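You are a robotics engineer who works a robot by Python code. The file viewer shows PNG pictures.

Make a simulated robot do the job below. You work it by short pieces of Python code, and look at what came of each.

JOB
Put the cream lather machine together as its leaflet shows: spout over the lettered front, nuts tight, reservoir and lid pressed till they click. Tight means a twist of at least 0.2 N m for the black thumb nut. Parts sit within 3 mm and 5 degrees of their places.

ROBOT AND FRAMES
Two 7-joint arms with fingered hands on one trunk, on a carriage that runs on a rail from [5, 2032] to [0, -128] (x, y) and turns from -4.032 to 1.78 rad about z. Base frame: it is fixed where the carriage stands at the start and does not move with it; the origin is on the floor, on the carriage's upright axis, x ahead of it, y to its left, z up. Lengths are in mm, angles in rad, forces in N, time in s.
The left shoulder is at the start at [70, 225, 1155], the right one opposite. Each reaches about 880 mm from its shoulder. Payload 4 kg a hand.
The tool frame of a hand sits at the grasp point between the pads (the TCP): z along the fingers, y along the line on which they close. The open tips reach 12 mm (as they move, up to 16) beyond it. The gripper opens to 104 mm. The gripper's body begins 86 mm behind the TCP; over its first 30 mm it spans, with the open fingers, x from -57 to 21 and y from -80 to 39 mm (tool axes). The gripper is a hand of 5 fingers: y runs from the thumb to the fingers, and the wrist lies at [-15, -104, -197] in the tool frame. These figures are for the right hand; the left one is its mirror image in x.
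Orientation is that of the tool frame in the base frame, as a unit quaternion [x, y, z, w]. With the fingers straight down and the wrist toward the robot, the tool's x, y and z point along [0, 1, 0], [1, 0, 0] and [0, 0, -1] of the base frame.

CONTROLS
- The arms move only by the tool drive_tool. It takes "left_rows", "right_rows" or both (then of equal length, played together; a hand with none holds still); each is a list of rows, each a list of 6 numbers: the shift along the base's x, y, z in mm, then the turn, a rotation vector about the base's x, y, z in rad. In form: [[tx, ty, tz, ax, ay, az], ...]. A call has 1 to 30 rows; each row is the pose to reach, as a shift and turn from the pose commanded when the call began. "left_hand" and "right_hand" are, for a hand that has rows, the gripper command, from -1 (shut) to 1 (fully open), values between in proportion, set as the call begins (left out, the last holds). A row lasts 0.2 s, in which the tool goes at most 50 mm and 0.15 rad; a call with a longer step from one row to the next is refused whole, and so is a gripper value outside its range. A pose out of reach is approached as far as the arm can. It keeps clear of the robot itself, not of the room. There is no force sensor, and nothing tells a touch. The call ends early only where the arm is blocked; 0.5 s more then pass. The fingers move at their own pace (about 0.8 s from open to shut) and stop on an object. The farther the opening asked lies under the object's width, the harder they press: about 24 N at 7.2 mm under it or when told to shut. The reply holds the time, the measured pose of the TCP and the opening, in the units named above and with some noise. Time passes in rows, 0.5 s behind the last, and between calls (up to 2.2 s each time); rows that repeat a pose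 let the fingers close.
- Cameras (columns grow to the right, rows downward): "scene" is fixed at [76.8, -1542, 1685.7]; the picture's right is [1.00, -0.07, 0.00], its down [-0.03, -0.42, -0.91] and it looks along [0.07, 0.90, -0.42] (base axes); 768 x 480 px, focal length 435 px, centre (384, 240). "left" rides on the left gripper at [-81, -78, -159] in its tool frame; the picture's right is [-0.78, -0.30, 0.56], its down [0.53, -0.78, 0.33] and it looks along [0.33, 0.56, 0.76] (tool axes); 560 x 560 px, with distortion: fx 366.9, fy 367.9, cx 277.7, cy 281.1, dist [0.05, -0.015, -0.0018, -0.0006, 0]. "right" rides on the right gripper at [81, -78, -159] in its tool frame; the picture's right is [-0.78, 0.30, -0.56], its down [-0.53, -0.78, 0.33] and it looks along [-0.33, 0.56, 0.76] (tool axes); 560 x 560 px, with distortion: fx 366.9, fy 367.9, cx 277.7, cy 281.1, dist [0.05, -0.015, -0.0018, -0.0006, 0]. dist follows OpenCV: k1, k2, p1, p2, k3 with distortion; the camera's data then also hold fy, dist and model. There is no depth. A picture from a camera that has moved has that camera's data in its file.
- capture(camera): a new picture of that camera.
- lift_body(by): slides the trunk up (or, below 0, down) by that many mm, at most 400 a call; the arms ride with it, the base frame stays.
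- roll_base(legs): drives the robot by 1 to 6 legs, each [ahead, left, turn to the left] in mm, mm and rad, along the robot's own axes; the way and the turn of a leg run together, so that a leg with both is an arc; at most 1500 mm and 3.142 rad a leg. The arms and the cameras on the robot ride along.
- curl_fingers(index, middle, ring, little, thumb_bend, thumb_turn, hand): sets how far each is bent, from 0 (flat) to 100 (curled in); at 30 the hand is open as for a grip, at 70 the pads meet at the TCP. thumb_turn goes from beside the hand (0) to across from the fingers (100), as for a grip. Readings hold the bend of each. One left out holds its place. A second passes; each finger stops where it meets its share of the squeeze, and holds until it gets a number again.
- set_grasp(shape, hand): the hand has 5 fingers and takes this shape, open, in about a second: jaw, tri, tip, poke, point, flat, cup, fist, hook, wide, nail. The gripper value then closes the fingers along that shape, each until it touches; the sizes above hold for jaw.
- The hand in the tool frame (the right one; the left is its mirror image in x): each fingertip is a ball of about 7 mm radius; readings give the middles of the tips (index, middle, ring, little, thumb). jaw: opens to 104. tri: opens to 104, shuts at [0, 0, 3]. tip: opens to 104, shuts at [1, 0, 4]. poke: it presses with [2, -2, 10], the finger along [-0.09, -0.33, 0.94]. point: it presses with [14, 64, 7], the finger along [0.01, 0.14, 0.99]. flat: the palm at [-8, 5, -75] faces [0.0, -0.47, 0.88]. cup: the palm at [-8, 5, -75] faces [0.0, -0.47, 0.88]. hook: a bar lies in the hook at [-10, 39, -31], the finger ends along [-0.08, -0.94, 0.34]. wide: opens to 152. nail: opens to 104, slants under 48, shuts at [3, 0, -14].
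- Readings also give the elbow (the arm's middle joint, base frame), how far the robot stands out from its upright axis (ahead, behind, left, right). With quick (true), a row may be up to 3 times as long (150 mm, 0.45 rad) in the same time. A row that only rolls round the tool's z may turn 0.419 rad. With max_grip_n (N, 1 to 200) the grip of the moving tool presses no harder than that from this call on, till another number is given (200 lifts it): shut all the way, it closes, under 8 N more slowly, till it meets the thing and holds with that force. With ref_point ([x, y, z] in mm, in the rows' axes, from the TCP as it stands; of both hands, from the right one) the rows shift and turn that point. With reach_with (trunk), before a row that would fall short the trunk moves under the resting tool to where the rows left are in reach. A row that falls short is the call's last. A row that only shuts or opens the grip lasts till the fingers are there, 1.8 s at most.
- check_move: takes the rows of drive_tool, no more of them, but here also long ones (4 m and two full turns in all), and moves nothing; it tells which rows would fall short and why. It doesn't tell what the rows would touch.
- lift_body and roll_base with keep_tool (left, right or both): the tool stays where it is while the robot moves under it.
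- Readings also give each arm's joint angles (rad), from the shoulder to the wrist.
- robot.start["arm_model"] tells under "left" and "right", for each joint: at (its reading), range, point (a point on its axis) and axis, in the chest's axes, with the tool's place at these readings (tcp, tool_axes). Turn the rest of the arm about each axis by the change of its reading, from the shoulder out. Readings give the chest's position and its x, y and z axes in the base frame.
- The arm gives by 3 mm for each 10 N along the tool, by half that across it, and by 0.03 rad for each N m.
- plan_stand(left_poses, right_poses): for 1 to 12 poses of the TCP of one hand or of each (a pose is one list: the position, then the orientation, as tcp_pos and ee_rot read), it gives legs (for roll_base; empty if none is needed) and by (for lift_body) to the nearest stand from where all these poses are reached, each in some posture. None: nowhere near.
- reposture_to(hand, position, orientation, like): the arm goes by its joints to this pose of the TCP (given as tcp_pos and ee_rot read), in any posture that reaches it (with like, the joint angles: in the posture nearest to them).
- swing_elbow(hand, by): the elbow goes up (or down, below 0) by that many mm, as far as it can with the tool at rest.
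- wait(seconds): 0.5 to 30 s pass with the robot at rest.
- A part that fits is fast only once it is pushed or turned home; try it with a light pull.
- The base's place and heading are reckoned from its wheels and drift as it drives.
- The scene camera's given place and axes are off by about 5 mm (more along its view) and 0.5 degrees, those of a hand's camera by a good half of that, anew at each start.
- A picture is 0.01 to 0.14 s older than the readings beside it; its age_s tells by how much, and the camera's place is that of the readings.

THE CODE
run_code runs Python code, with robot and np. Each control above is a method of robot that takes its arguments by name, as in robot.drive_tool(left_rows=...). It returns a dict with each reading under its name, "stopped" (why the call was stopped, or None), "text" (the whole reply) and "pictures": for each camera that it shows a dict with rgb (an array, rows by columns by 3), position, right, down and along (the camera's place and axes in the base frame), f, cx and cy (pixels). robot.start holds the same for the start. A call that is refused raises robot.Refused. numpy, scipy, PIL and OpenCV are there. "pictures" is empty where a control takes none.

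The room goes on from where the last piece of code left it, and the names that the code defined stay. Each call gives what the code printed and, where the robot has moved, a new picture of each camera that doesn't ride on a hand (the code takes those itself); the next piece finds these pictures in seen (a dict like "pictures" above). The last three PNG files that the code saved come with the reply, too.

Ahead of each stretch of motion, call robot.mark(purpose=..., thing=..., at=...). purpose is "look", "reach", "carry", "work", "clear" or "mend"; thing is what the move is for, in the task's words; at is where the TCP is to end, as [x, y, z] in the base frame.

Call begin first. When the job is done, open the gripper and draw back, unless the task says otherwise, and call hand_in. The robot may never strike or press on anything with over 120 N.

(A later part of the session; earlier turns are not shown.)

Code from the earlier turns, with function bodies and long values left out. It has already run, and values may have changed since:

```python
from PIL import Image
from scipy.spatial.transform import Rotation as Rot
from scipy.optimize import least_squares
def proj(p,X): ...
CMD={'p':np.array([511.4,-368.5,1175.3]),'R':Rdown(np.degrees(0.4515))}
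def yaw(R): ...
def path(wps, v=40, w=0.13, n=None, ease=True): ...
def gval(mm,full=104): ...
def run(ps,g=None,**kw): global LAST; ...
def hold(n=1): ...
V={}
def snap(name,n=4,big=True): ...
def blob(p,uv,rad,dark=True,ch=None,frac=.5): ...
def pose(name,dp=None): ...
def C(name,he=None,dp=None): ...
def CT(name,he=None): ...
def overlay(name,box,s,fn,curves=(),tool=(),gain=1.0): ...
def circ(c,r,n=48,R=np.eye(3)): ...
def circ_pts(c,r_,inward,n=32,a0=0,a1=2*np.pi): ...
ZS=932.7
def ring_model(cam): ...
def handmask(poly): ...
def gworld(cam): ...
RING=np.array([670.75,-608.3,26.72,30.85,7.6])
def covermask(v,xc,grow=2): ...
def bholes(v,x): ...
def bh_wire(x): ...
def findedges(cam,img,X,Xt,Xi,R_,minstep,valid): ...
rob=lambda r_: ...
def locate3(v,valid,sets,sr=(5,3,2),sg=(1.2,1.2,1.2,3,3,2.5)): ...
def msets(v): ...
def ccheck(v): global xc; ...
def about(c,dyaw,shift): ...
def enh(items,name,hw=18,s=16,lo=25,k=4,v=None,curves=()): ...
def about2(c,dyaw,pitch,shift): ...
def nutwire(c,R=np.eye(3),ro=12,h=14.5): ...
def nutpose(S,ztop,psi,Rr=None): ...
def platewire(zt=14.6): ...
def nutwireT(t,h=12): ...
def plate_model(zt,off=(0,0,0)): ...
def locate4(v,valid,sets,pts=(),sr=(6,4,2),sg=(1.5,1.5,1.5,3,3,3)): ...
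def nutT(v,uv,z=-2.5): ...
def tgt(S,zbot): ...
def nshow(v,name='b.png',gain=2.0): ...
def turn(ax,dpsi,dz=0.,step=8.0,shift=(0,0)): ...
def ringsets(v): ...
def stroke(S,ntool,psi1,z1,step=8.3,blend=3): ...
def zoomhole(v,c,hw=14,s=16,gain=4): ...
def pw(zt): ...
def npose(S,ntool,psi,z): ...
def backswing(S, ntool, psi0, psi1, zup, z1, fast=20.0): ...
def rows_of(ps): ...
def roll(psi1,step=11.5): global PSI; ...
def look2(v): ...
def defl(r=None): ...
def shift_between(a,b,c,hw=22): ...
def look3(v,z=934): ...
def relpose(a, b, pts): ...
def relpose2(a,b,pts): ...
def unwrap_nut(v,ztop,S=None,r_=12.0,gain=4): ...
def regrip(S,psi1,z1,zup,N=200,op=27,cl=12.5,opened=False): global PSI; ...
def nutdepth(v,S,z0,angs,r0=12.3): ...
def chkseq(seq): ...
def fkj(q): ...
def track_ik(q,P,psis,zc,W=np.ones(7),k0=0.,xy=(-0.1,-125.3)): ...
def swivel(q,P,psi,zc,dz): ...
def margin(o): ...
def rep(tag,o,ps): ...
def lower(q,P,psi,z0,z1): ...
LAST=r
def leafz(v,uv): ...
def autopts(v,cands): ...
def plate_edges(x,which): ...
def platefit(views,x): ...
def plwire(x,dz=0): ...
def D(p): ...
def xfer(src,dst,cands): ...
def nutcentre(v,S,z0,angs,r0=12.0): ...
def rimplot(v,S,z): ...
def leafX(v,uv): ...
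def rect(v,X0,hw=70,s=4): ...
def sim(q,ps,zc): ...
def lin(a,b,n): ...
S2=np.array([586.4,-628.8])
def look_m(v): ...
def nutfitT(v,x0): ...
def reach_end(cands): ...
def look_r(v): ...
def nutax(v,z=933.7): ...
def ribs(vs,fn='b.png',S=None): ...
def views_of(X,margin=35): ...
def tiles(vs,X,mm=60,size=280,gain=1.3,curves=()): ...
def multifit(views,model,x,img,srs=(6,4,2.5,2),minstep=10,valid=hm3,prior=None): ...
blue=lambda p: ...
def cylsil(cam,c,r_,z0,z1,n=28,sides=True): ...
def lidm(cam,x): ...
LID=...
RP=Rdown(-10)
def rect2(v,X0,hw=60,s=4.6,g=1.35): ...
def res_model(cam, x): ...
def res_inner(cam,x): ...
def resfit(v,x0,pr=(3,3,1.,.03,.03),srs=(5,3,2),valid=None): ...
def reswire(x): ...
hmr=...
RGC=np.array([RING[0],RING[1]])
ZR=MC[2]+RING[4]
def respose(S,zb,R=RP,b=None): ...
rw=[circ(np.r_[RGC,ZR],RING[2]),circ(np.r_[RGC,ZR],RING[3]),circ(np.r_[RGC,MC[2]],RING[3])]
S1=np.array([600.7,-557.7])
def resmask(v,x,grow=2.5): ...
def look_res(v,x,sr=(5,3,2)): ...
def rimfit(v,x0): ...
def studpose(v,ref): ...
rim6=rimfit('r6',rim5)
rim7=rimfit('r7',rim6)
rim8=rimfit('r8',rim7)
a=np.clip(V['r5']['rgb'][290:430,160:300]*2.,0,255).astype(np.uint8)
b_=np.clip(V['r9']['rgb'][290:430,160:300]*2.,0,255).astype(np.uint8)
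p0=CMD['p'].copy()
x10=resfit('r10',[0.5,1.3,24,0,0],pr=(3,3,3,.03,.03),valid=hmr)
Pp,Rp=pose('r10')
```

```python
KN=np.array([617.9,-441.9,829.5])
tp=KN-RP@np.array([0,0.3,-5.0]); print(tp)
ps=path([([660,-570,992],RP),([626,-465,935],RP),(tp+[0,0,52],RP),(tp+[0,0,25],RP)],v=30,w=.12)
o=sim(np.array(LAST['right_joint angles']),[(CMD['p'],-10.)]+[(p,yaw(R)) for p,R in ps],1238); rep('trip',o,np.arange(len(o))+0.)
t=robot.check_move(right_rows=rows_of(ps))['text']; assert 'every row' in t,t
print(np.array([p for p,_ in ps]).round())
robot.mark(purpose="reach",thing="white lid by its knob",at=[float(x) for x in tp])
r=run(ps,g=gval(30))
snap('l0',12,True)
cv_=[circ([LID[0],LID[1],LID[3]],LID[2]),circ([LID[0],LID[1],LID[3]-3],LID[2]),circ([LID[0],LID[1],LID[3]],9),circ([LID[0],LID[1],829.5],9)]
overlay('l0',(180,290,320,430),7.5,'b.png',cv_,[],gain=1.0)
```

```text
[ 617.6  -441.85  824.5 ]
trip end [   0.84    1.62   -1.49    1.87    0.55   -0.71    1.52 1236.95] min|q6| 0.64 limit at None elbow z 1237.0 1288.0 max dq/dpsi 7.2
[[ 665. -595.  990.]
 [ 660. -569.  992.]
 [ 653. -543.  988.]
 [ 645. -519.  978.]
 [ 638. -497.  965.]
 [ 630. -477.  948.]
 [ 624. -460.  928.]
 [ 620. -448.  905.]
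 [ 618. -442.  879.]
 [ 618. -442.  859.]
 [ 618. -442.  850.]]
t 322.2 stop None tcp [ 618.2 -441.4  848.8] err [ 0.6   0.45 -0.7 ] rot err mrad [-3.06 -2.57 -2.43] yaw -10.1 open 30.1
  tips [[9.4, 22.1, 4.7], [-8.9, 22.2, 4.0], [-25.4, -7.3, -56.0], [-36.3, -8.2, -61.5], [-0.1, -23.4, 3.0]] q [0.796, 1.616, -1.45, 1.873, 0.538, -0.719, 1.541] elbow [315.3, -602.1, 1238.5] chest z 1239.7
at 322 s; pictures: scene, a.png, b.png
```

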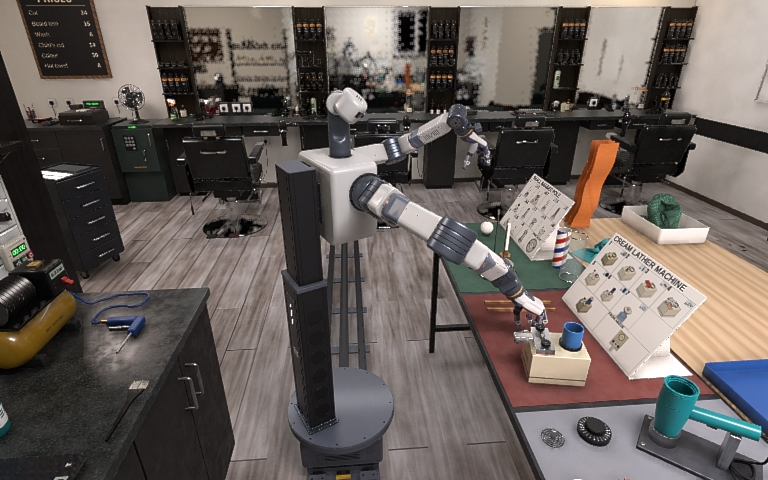

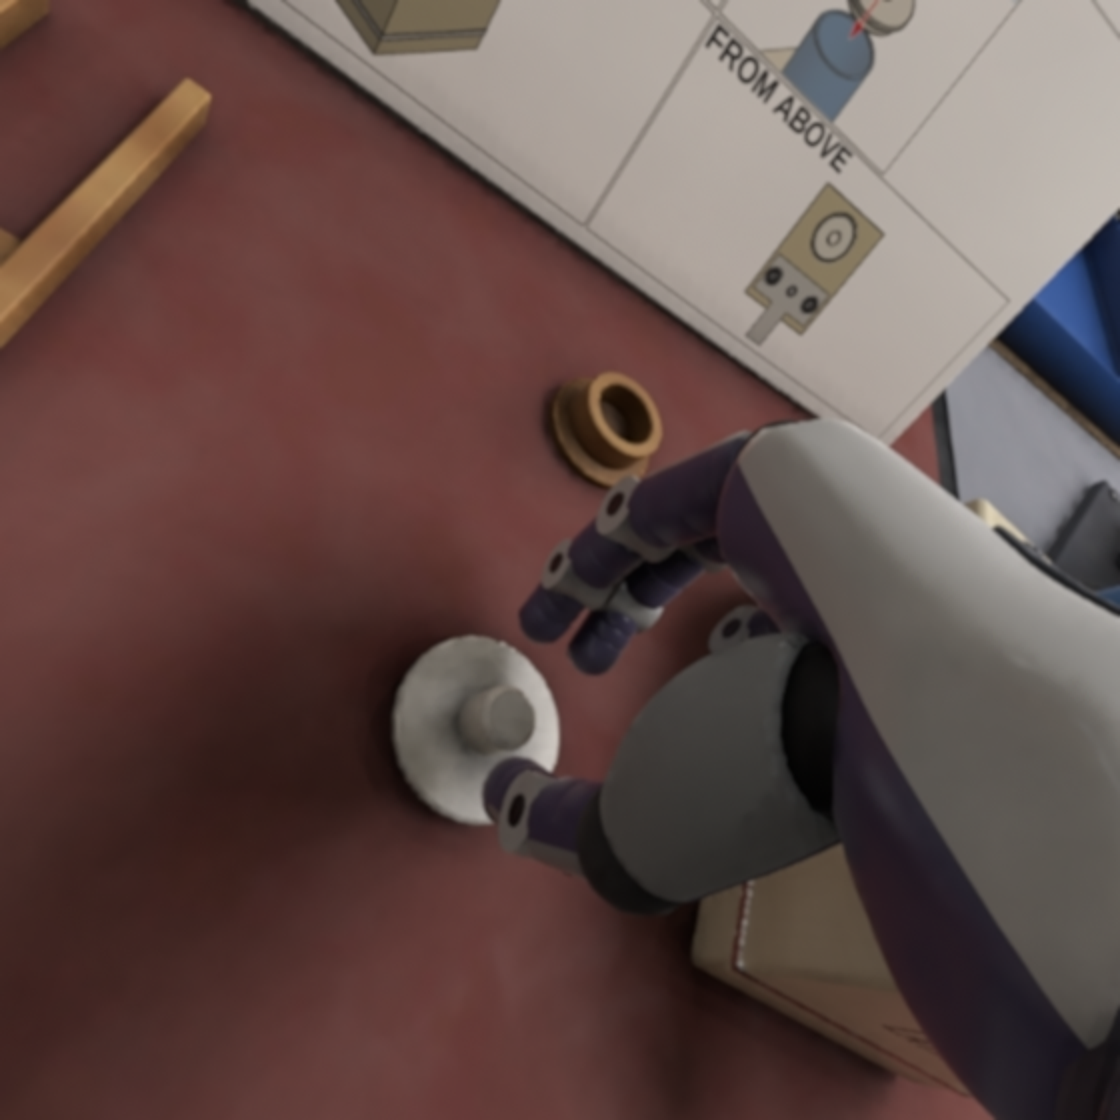

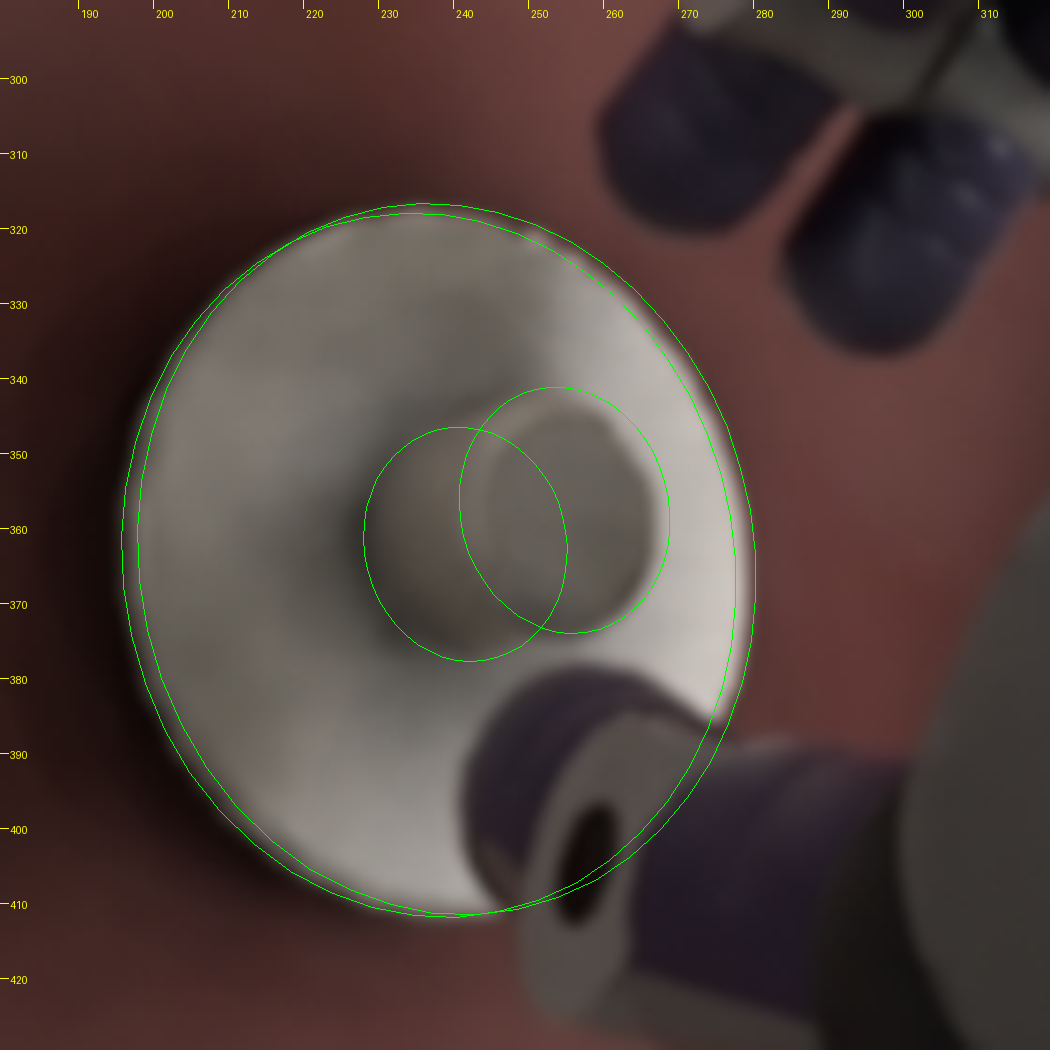

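```python
tp=np.array([617.5,-442.0,825.6])
r=run([(tp+[0,0,dz],RP) for dz in (13,4,0)],g=gval(26))
r=run(hold(3),g=gval(6),max_grip_n=200)
snap('l1',8,False)
def lid_model(cam,x):
    R=Rot.from_rotvec([x[3],x[4],0]).as_matrix(); c=np.array(x[:3]); cp=R.T@(cam['position']-c); az=np.arctan2(cp[1],cp[0])
    out=[circ_pts([0,0,.6],27,True,36,az+np.radians(95),az+np.radians(265)),circ_pts([0,0,2.4],27,True,36,az-np.radians(85),az+np.radians(85))]
    return [np.concatenate([o[i] for o in out])@R.T+c for i in range(3)]
def lidwire(x):
    R=Rot.from_rotvec([x[3],x[4],0]).as_matrix(); return [c@R.T+x[:3] for c in(circ([0,0,0],27),circ([0,0,3],27),circ([0,0,-14.5],8.7),circ([0,0,9],22.5))]
robot.mark(purpose="carry",thing="white lid onto the reservoir",at=[670.0,-608.5,977.0])
r=run([(tp+[0,0,dz],RP) for dz in (5,15,30)])
snap('l2',8,False)
xl=np.array([0,0.5,11.3,0,0])
overlay('l1',(200,280,340,420),7.5,'a.png',[],lidwire(xl),gain=1.4)
overlay('l2',(200,280,340,420),7.5,'b.png',[],lidwire(xl),gain=1.4)
```

```text
t 323.2 stop None tcp [ 616.9 -442.4  825.9] err [-0.6 -0.4  0.3] rot err mrad [-3.06 -2.57 -2.43] yaw -10.1 open 24.3
  tips [[9.0, 20.5, 3.9], [-9.1, 19.1, 3.3], [-25.4, -7.3, -56.0], [-36.3, -8.2, -61.5], [0.1, -18.6, 2.5]] q [0.768, 1.573, -1.473, 1.827, 0.469, -0.695, 1.606] elbow [321.6, -597.7, 1228.7] chest z 1239.7
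t 324.6 stop None tcp [ 616.7 -442.2  826. ] err [-0.8 -0.2  0.4] rot err mrad [-3.06 -2.57 -2.43] yaw -10.1 open 10.1
  tips [[9.7, 12.8, 3.9], [-8.5, 7.6, 3.4], [-23.7, -7.3, -59.8], [-35.4, -7.4, -66.6], [1.3, -11.4, 1.9]] q [0.768, 1.573, -1.473, 1.827, 0.469, -0.695, 1.606] elbow [321.6, -597.7, 1228.7] chest z 1239.6
t 325.8 stop None tcp [ 618.  -441.2  855.5] err [ 0.5  0.8 -0.1] rot err mrad [-5.88 -2.32 -2.43] yaw -10.1 open 11.0
  tips [[9.1, 12.8, 4.1], [-8.3, 8.5, 3.0], [-25.3, -5.8, -64.9], [-36.7, -5.0, -70.0], [-0.3, -12.7, 2.4]] q [0.791, 1.628, -1.431, 1.885, 0.555, -0.728, 1.525] elbow [315.6, -605.4, 1241.3] chest z 1239.6
at 326 s; pictures: scene, a.png, b.png
```

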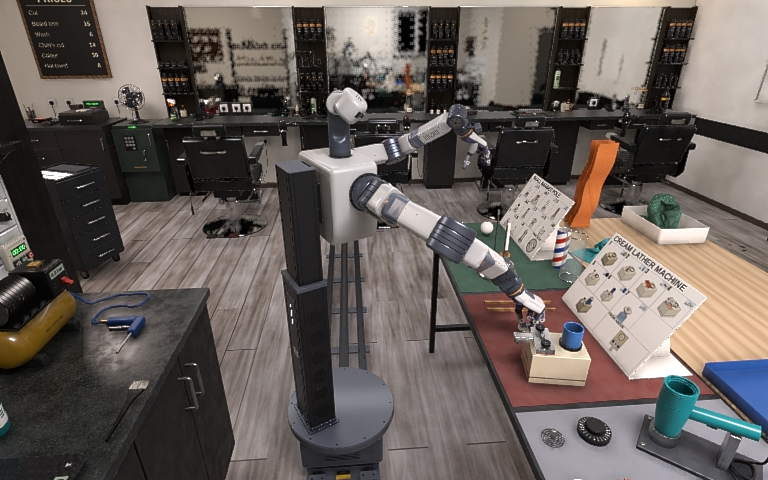

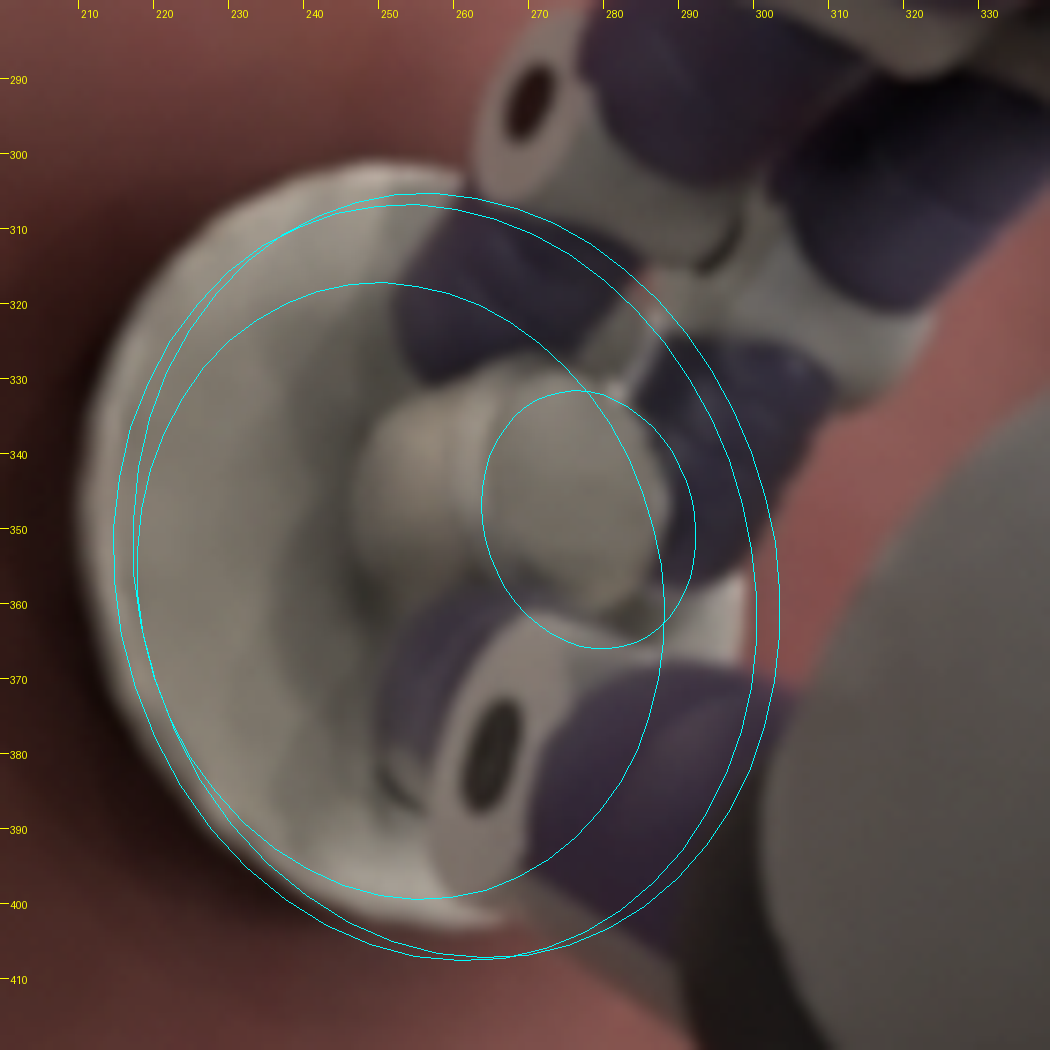

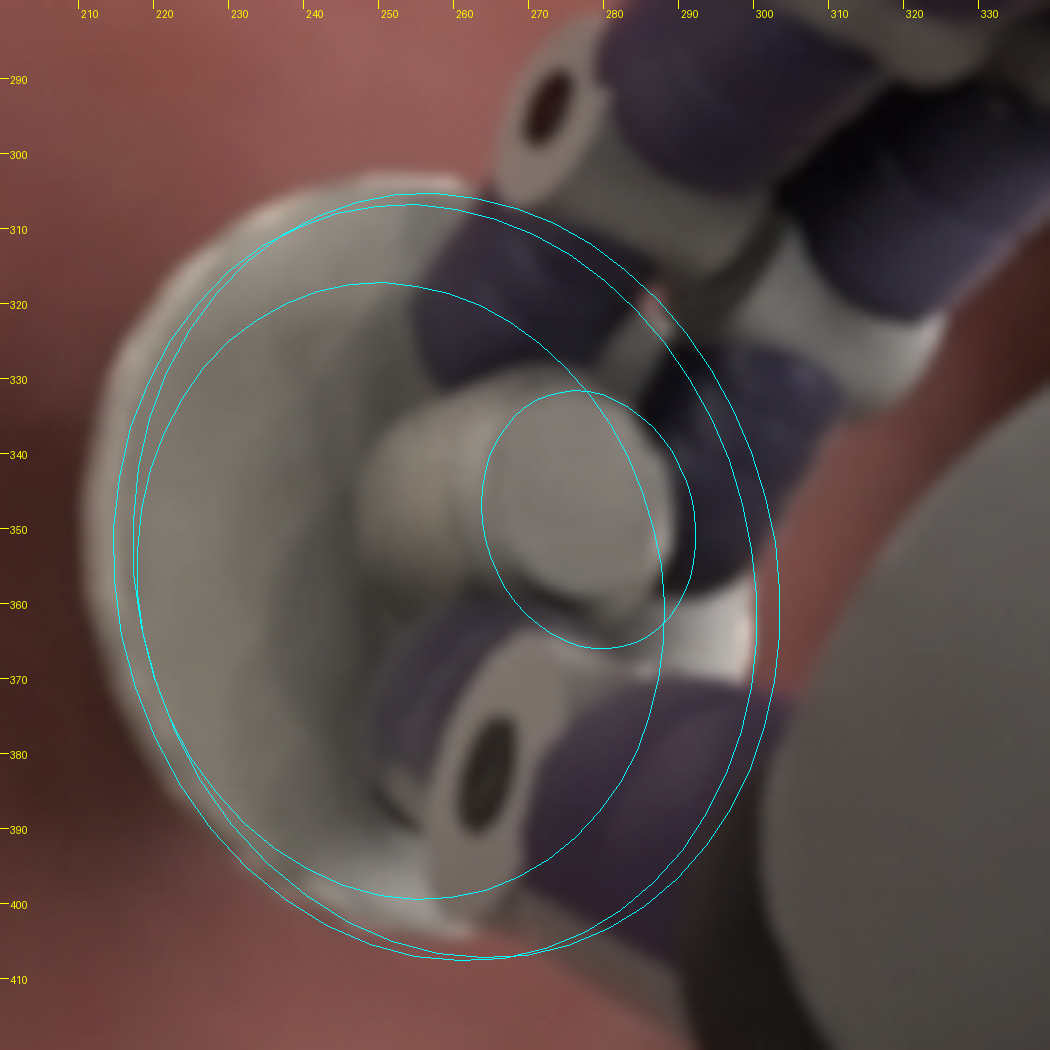

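```python
hml=handmask([[(260,283),(300,240),(370,205),(560,205),(560,560),(290,480),(262,412),(255,400),(246,385),(250,362),(285,366),(303,372),(303,358),(288,356),(252,330),(250,312),(261,303)]])
def lidfit(v,x0,pr=(3,3,.7,.02,.02),srs=(5,3,2),img=None,ms=14):
    cam=CT(v); x=np.array(x0,float); x0=x.copy(); img=V[v]['rgb'].astype(float) if img is None else img
    for R_ in srs:
        X,Xt,Xi=lid_model(cam,x); ok,E,n=findedges(cam,img,X,Xt,Xi,R_,ms,hml)
        f=lambda y:np.r_[((proj(cam,lid_model(cam,y)[0])-E)*n).sum(1)[ok]/.4,(y-x0)/np.array(pr)]
        S=least_squares(f,x,loss='soft_l1'); x=S.x
    R=Rot.from_rotvec([x[3],x[4],0]).as_matrix()
    print(v,'disc',x[:3].round(2),'tilt deg',np.degrees(x[3:]).round(2),'plug end',(x[:3]+R[:,2]*9).round(2),'sd',np.sqrt(np.diag(np.linalg.pinv(S.jac.T@S.jac))).round(3),'rms',round(.4*np.sqrt(np.mean(S.fun**2)),2),int(ok.sum())); return x
y1=lidfit('l1',[2.8,1,11.5,0,0],pr=(3,3,.7,.002,.002)); y2=lidfit('l2',np.r_[y1[:3],0,0])
ZT=962.3
def lidpose(zb,x,S=RGC,off=np.array([1.5,.5,0])):
    R=Rot.from_rotvec([x[3],x[4],0]).as_matrix(); return np.r_[S,zb]-RP@(x[:3]+R[:,2]*9)-off
pf=lidpose(ZT+12,y2); print(pf)
ps=path([([621,-450,920],RP),([640,-510,1000],RP),(pf+[-4,12,16],RP),(pf,RP)],v=30,w=.12)
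t=robot.check_move(right_rows=rows_of(ps))['text']; assert 'every row' in t,t
print(np.array([p for p,_ in ps]).round())
r=run(ps)
snap('l3',12,True); y3=lidfit('l3',y2)
overlay('l3',(150,280,340,450),6,'b.png',rw+[circ(np.r_[RGC,ZT],26),circ(np.r_[RGC,ZT],23)],lidwire(y3),gain=1.3)
```

```text
l1 disc [ 3.08  1.78 11.83] tilt deg [ 0.01 -0.03] plug end [ 3.08  1.78 20.83] sd [0.12 0.14 0.34 0.   0.  ] rms 0.28 40
l2 disc [ 2.43  1.29 11.87] tilt deg [-0.77 -1.45] plug end [ 2.2   1.41 20.87] sd [0.17 0.21 0.45 0.01 0.01] rms 0.4 39
[ 667.48 -610.73  995.17]
[[ 618. -443.  872.]
 [ 619. -446.  901.]
 [ 622. -453.  930.]
 [ 626. -465.  956.]
 [ 631. -482.  979.]
 [ 638. -504.  998.]
 [ 646. -531. 1005.]
 [ 653. -559. 1009.]
 [ 660. -588. 1011.]
 [ 666. -606. 1004.]
 [ 667. -611.  995.]]
t 328.4 stop None tcp [ 665.6 -611.1  995.8] err [-1.88 -0.37  0.63] rot err mrad [-3.06 -2.57  0.38] yaw -10.0 open 11.0
  tips [[9.1, 12.8, 4.1], [-10.9, 8.2, 3.4], [-25.3, -5.8, -64.9], [-36.7, -5.0, -70.0], [-1.6, -12.6, 1.6]] q [0.92, 1.852, -1.267, 1.515, 1.478, -0.649, 0.463] elbow [254.3, -622.3, 1286.7] chest z 1237.1
l3 disc [ 2.19  0.53 11.59] tilt deg [ 0.57 -2.16] plug end [ 1.85  0.44 20.58] sd [0.2  0.24 0.51 0.01 0.01] rms 0.5 39
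at 328 s; pictures: scene, a.png, b.png
```

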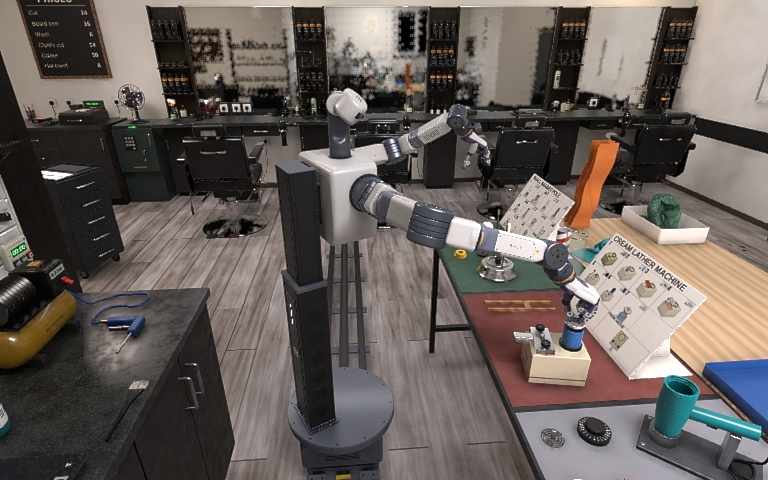

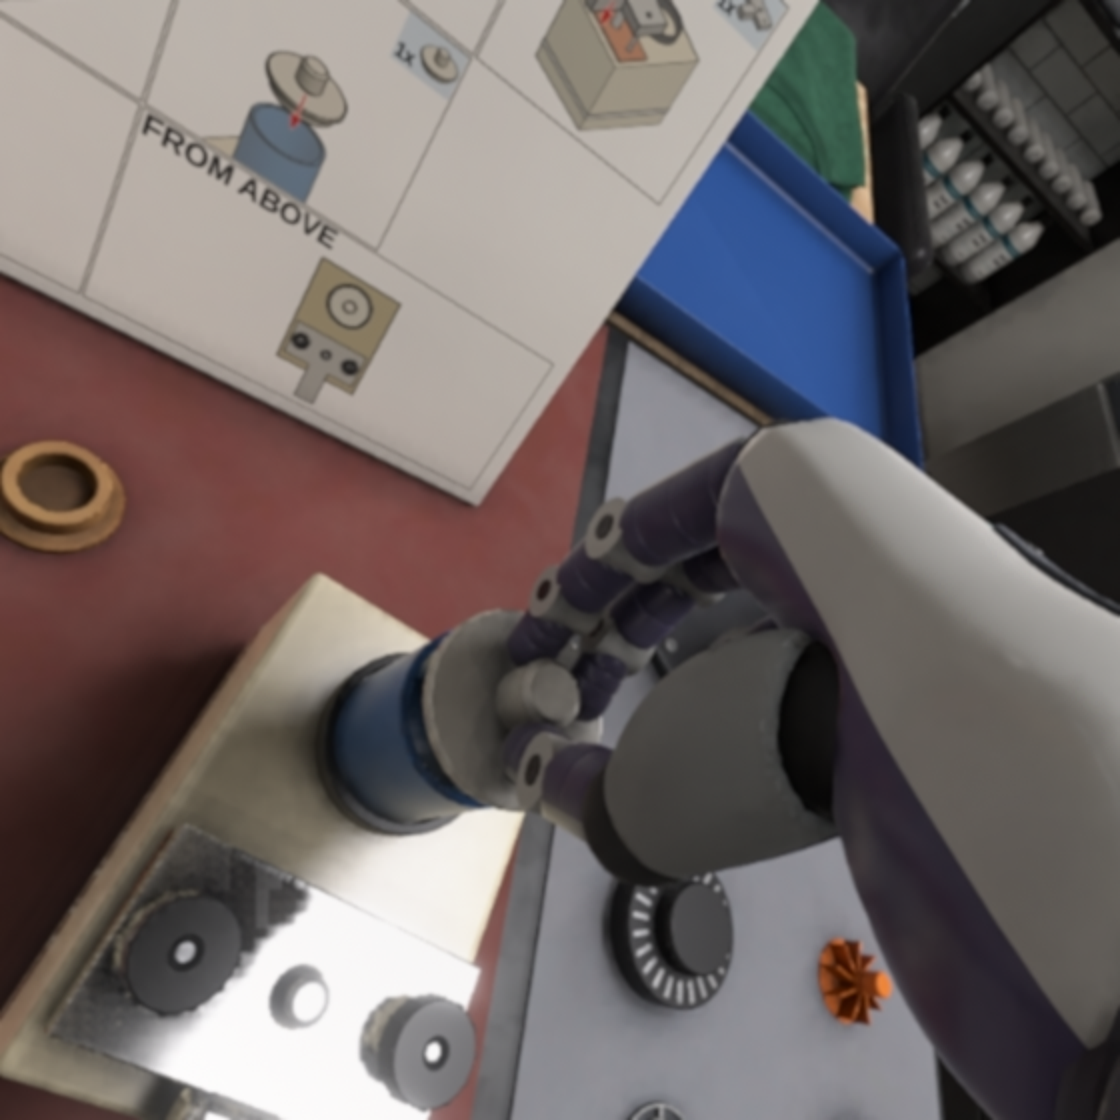

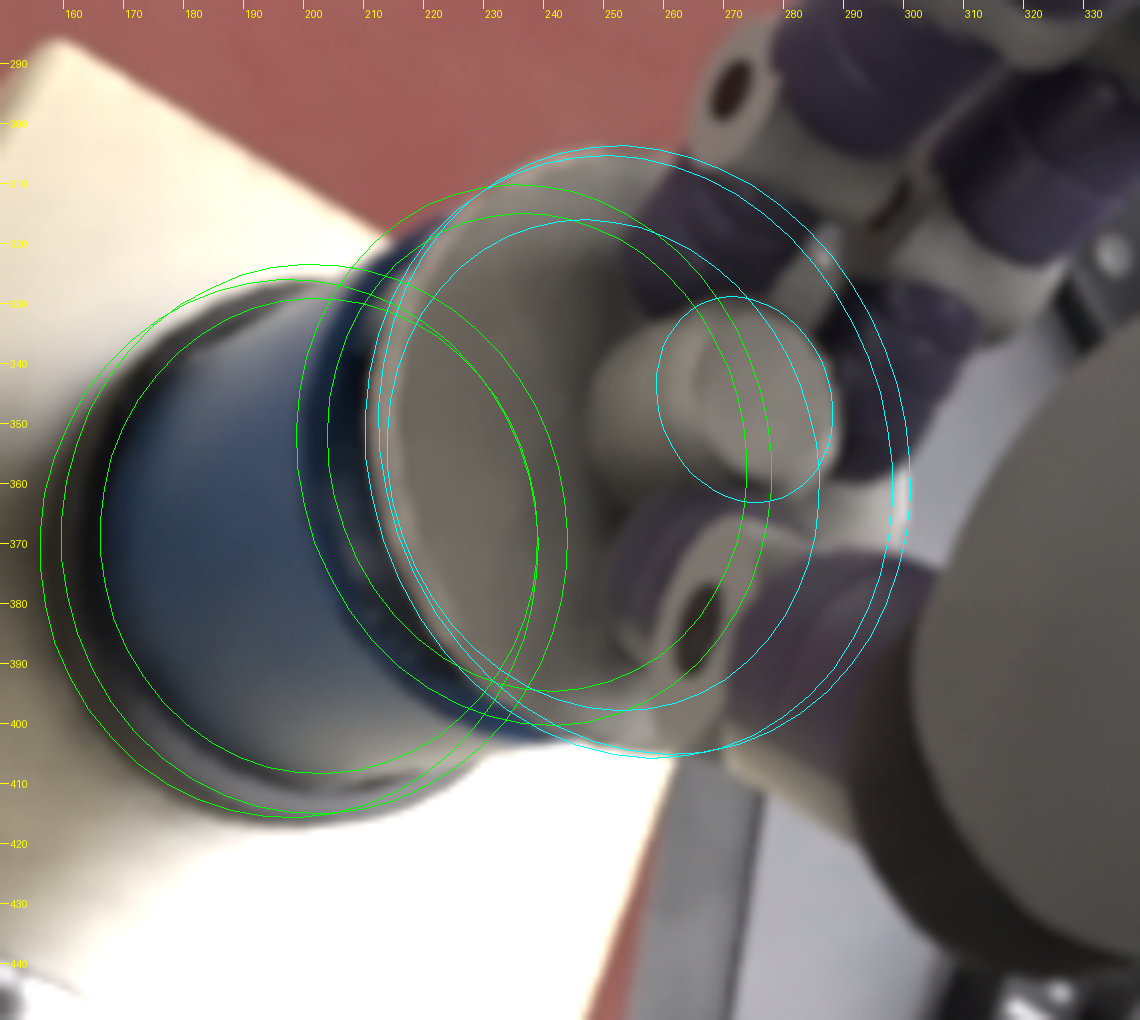

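```python
def look_lid(v,y0):
    y=lidfit(v,np.r_[y0[:2],11.8,0,0],pr=(3,3,.05,.002,.002))
    pts=[]
    for S_ in (S1,S2):
        u0=proj(C(v),np.r_[S_,ZS][None])[0]
        if u0[1]<550: pts.append((np.r_[S_,ZS][None],blob(V[v],u0+[0,1.5],9.5,dark=False),.35))
    Pp,Rp=pose(v); xr=np.r_[Rp.T@(np.r_[RGC,ZT]-Pp),0,0]
    locate4(v,resmask(v,xr),lambda cam:[(ring_model(cam)(RING),V[v]['rgb'].astype(float),12)],pts=pts,sr=(5,3,2))
    Pp,Rp=pose(v); b=Pp+Rp@(y[:3]+[0,0,9]); print('plug end',b.round(2),'minus axis',(b[:2]-RGC).round(2))
    overlay(v,(150,280,340,450),6,'b.png',[circ(np.r_[RGC,ZT],26),circ(np.r_[RGC,ZT],23),circ(np.r_[RGC,ZR],RING[3])],lidwire(y),gain=1.6)
    return y,b
y3,b=look_lid('l3',y3)
```

```text
l3 disc [ 2.23  0.53 11.8 ] tilt deg [ 0.01 -0.11] plug end [ 2.22  0.52 20.8 ] sd [0.07 0.07 0.05 0.   0.  ] rms 0.62 38
l3 dp [ 1.47  0.72  0.19  1.41  0.42 -1.77] pose-cmd [0.71 0.57 0.44] [-0.12 -0.86 -1.58] n [31] rms 0.47 [[0.3, -0.2], [-0.1, 0.3]]
plug end [ 669.12 -608.05  974.81] minus axis [-1.63  0.25]
at 328 s; pictures: b.png
```

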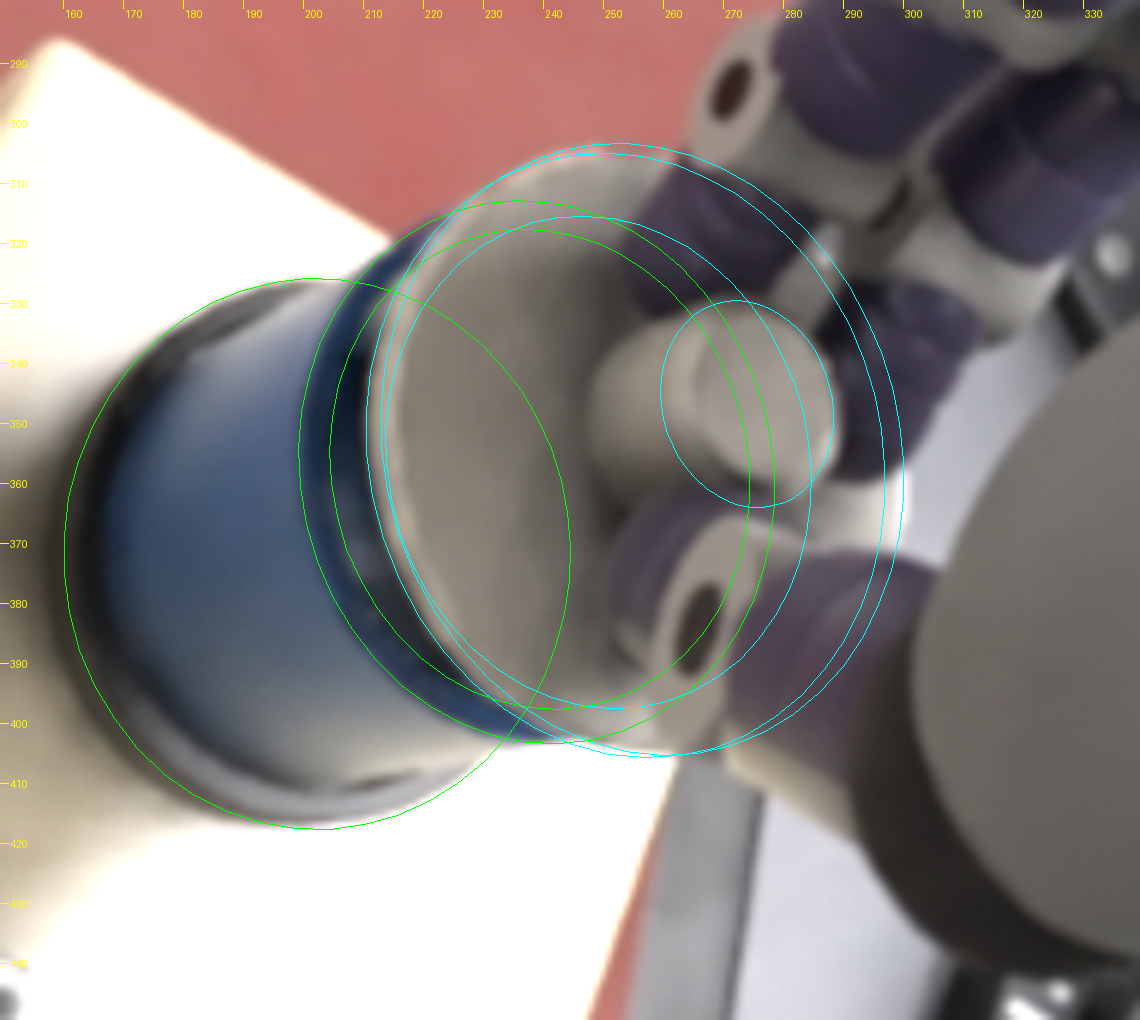

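```python
p0=CMD['p'].copy()
r=run([(p0+[1.,0,-5],RP),(p0+[1.45,0,-9.3],RP),(p0+[1.45,0,-11],RP)])
snap('l4',12,False); y4,b=look_lid('l4',y3)
overlay('l4',(190,290,320,420),8,'a.png',[],[],gain=1.8)
```

```text
t 329.3 stop None tcp [ 669.6 -610.   985.3] err [0.67 0.73 1.13] rot err mrad [-2.82  0.25  0.38] yaw -10.0 open 10.7
  tips [[9.1, 12.8, 4.1], [-10.9, 8.2, 3.4], [-25.3, -5.8, -64.9], [-36.7, -5.0, -70.0], [-1.6, -12.6, 1.6]] q [0.911, 1.836, -1.283, 1.504, 1.468, -0.625, 0.475] elbow [258.8, -617.6, 1284.3] chest z 1237.1
l4 disc [ 2.25  0.59 11.79] tilt deg [-0.02  0.01] plug end [ 2.25  0.59 20.79] sd [0.07 0.07 0.05 0.   0.  ] rms 0.64 37
l4 dp [ 0.99  0.55  0.16  1.76  0.48 -2.51] pose-cmd [1.26 0.84 0.62] [ 0.35  0.61 -2.32] n [27] rms 0.44 [[0.4, -0.3], [-0.2, 0.4]]
plug end [ 671.16 -607.77  963.99] minus axis [0.41 0.53]
at 329 s; pictures: scene, b.png, a.png
```

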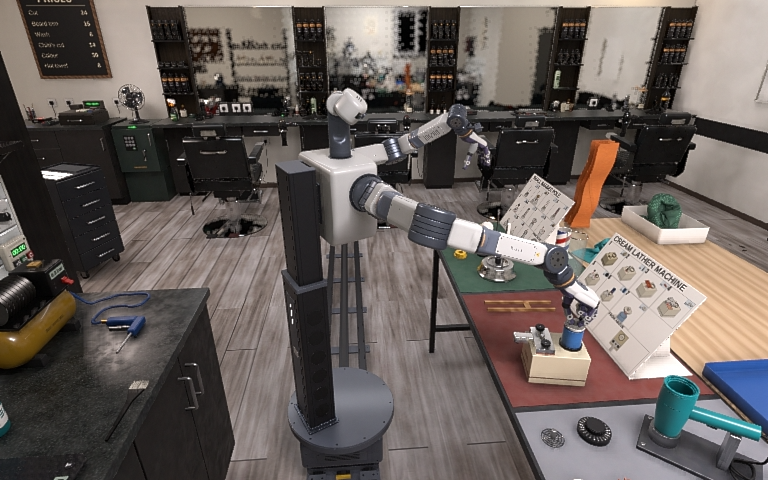

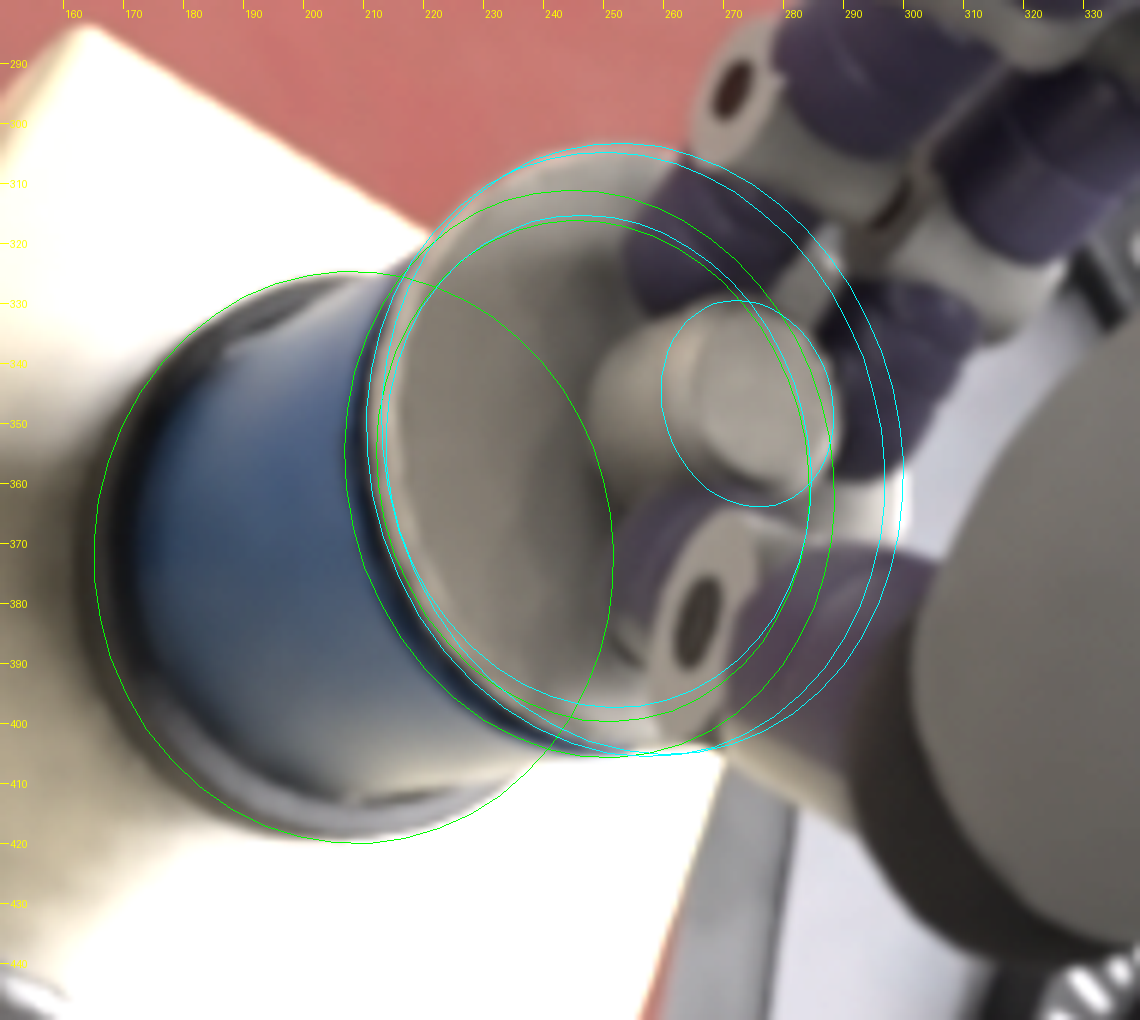

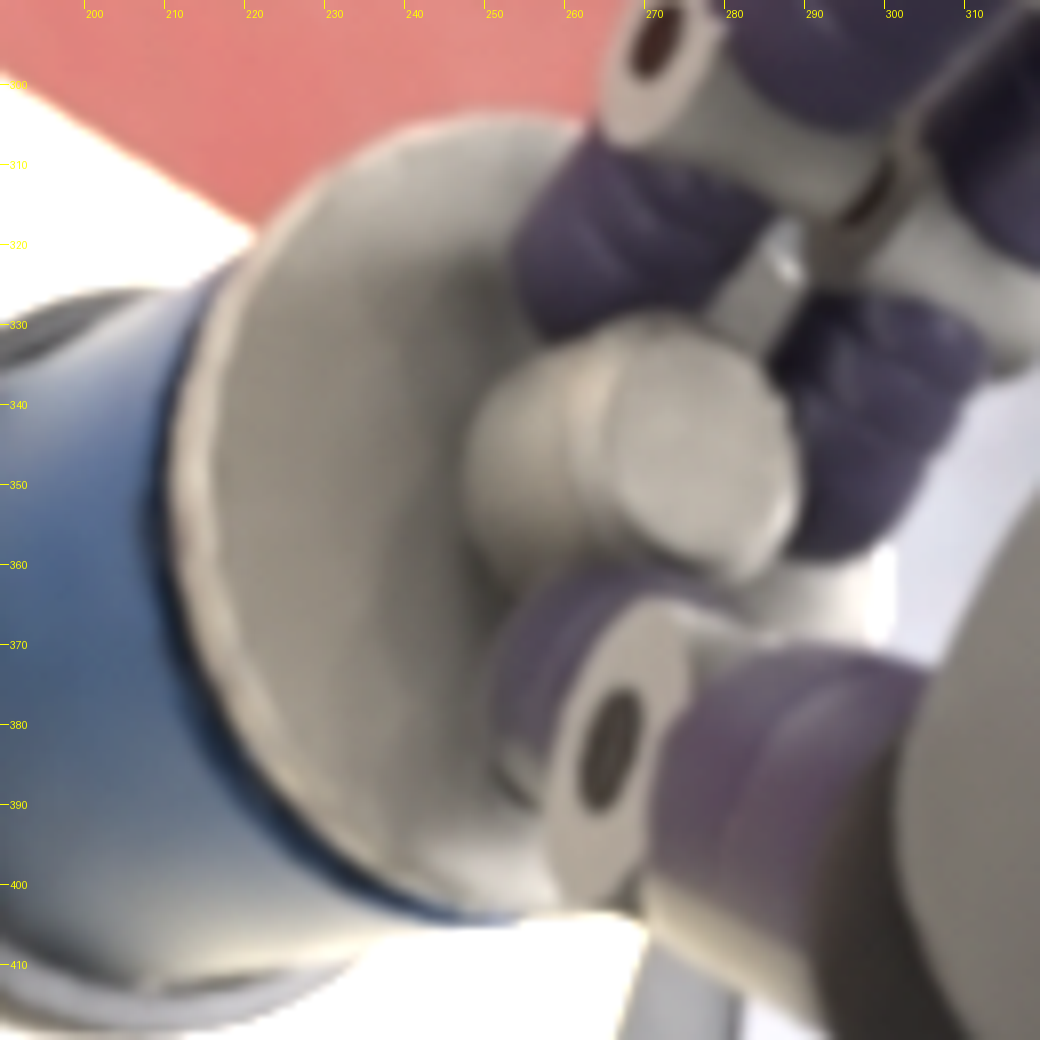

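```python
p0=CMD['p'].copy()
r=run([(p0+[-.6,-.4,-1.5],RP),(p0+[-.6,-.4,-3.7],RP),(p0+[-.6,-.4,-5.5],RP)])
snap('l5',12,False); y5,b=look_lid('l5',y4); studpose('l5','l4')
overlay('l5',(190,290,320,420),8,'a.png',[],[],gain=1.8)
```

```text
t 330.4 stop None tcp [ 667.4 -611.   980.2] err [-0.93  0.13  1.53] rot err mrad [-3.06 -2.57  0.38] yaw -10.0 open 10.4
  tips [[9.1, 12.8, 4.1], [-8.4, 6.6, 3.2], [-25.3, -5.8, -64.9], [-36.7, -5.0, -70.0], [0.8, -13.1, 2.4]] q [0.906, 1.833, -1.293, 1.501, 1.464, -0.609, 0.48] elbow [260.6, -618.1, 1283.1] chest z 1237.2
l5 disc [ 2.4   0.86 11.79] tilt deg [-0.05 -0.03] plug end [ 2.39  0.87 20.79] sd [0.06 0.07 0.05 0.   0.  ] rms 0.44 35
l5 dp [ 1.68  0.84  0.34  1.72  0.58 -2.61] pose-cmd [1.31 0.89 0.96] [ 0.19 -0.71 -2.42] n [30] rms 0.49 [[0.3, -0.3], [-0.1, 0.4]]
plug end [ 670.92 -608.03  958.83] minus axis [0.17 0.27]
l5 hand moved from l4 [-0.46 -0.38 -5.04 -0.35  0.04  0.15]
at 330 s; pictures: scene, b.png, a.png
```

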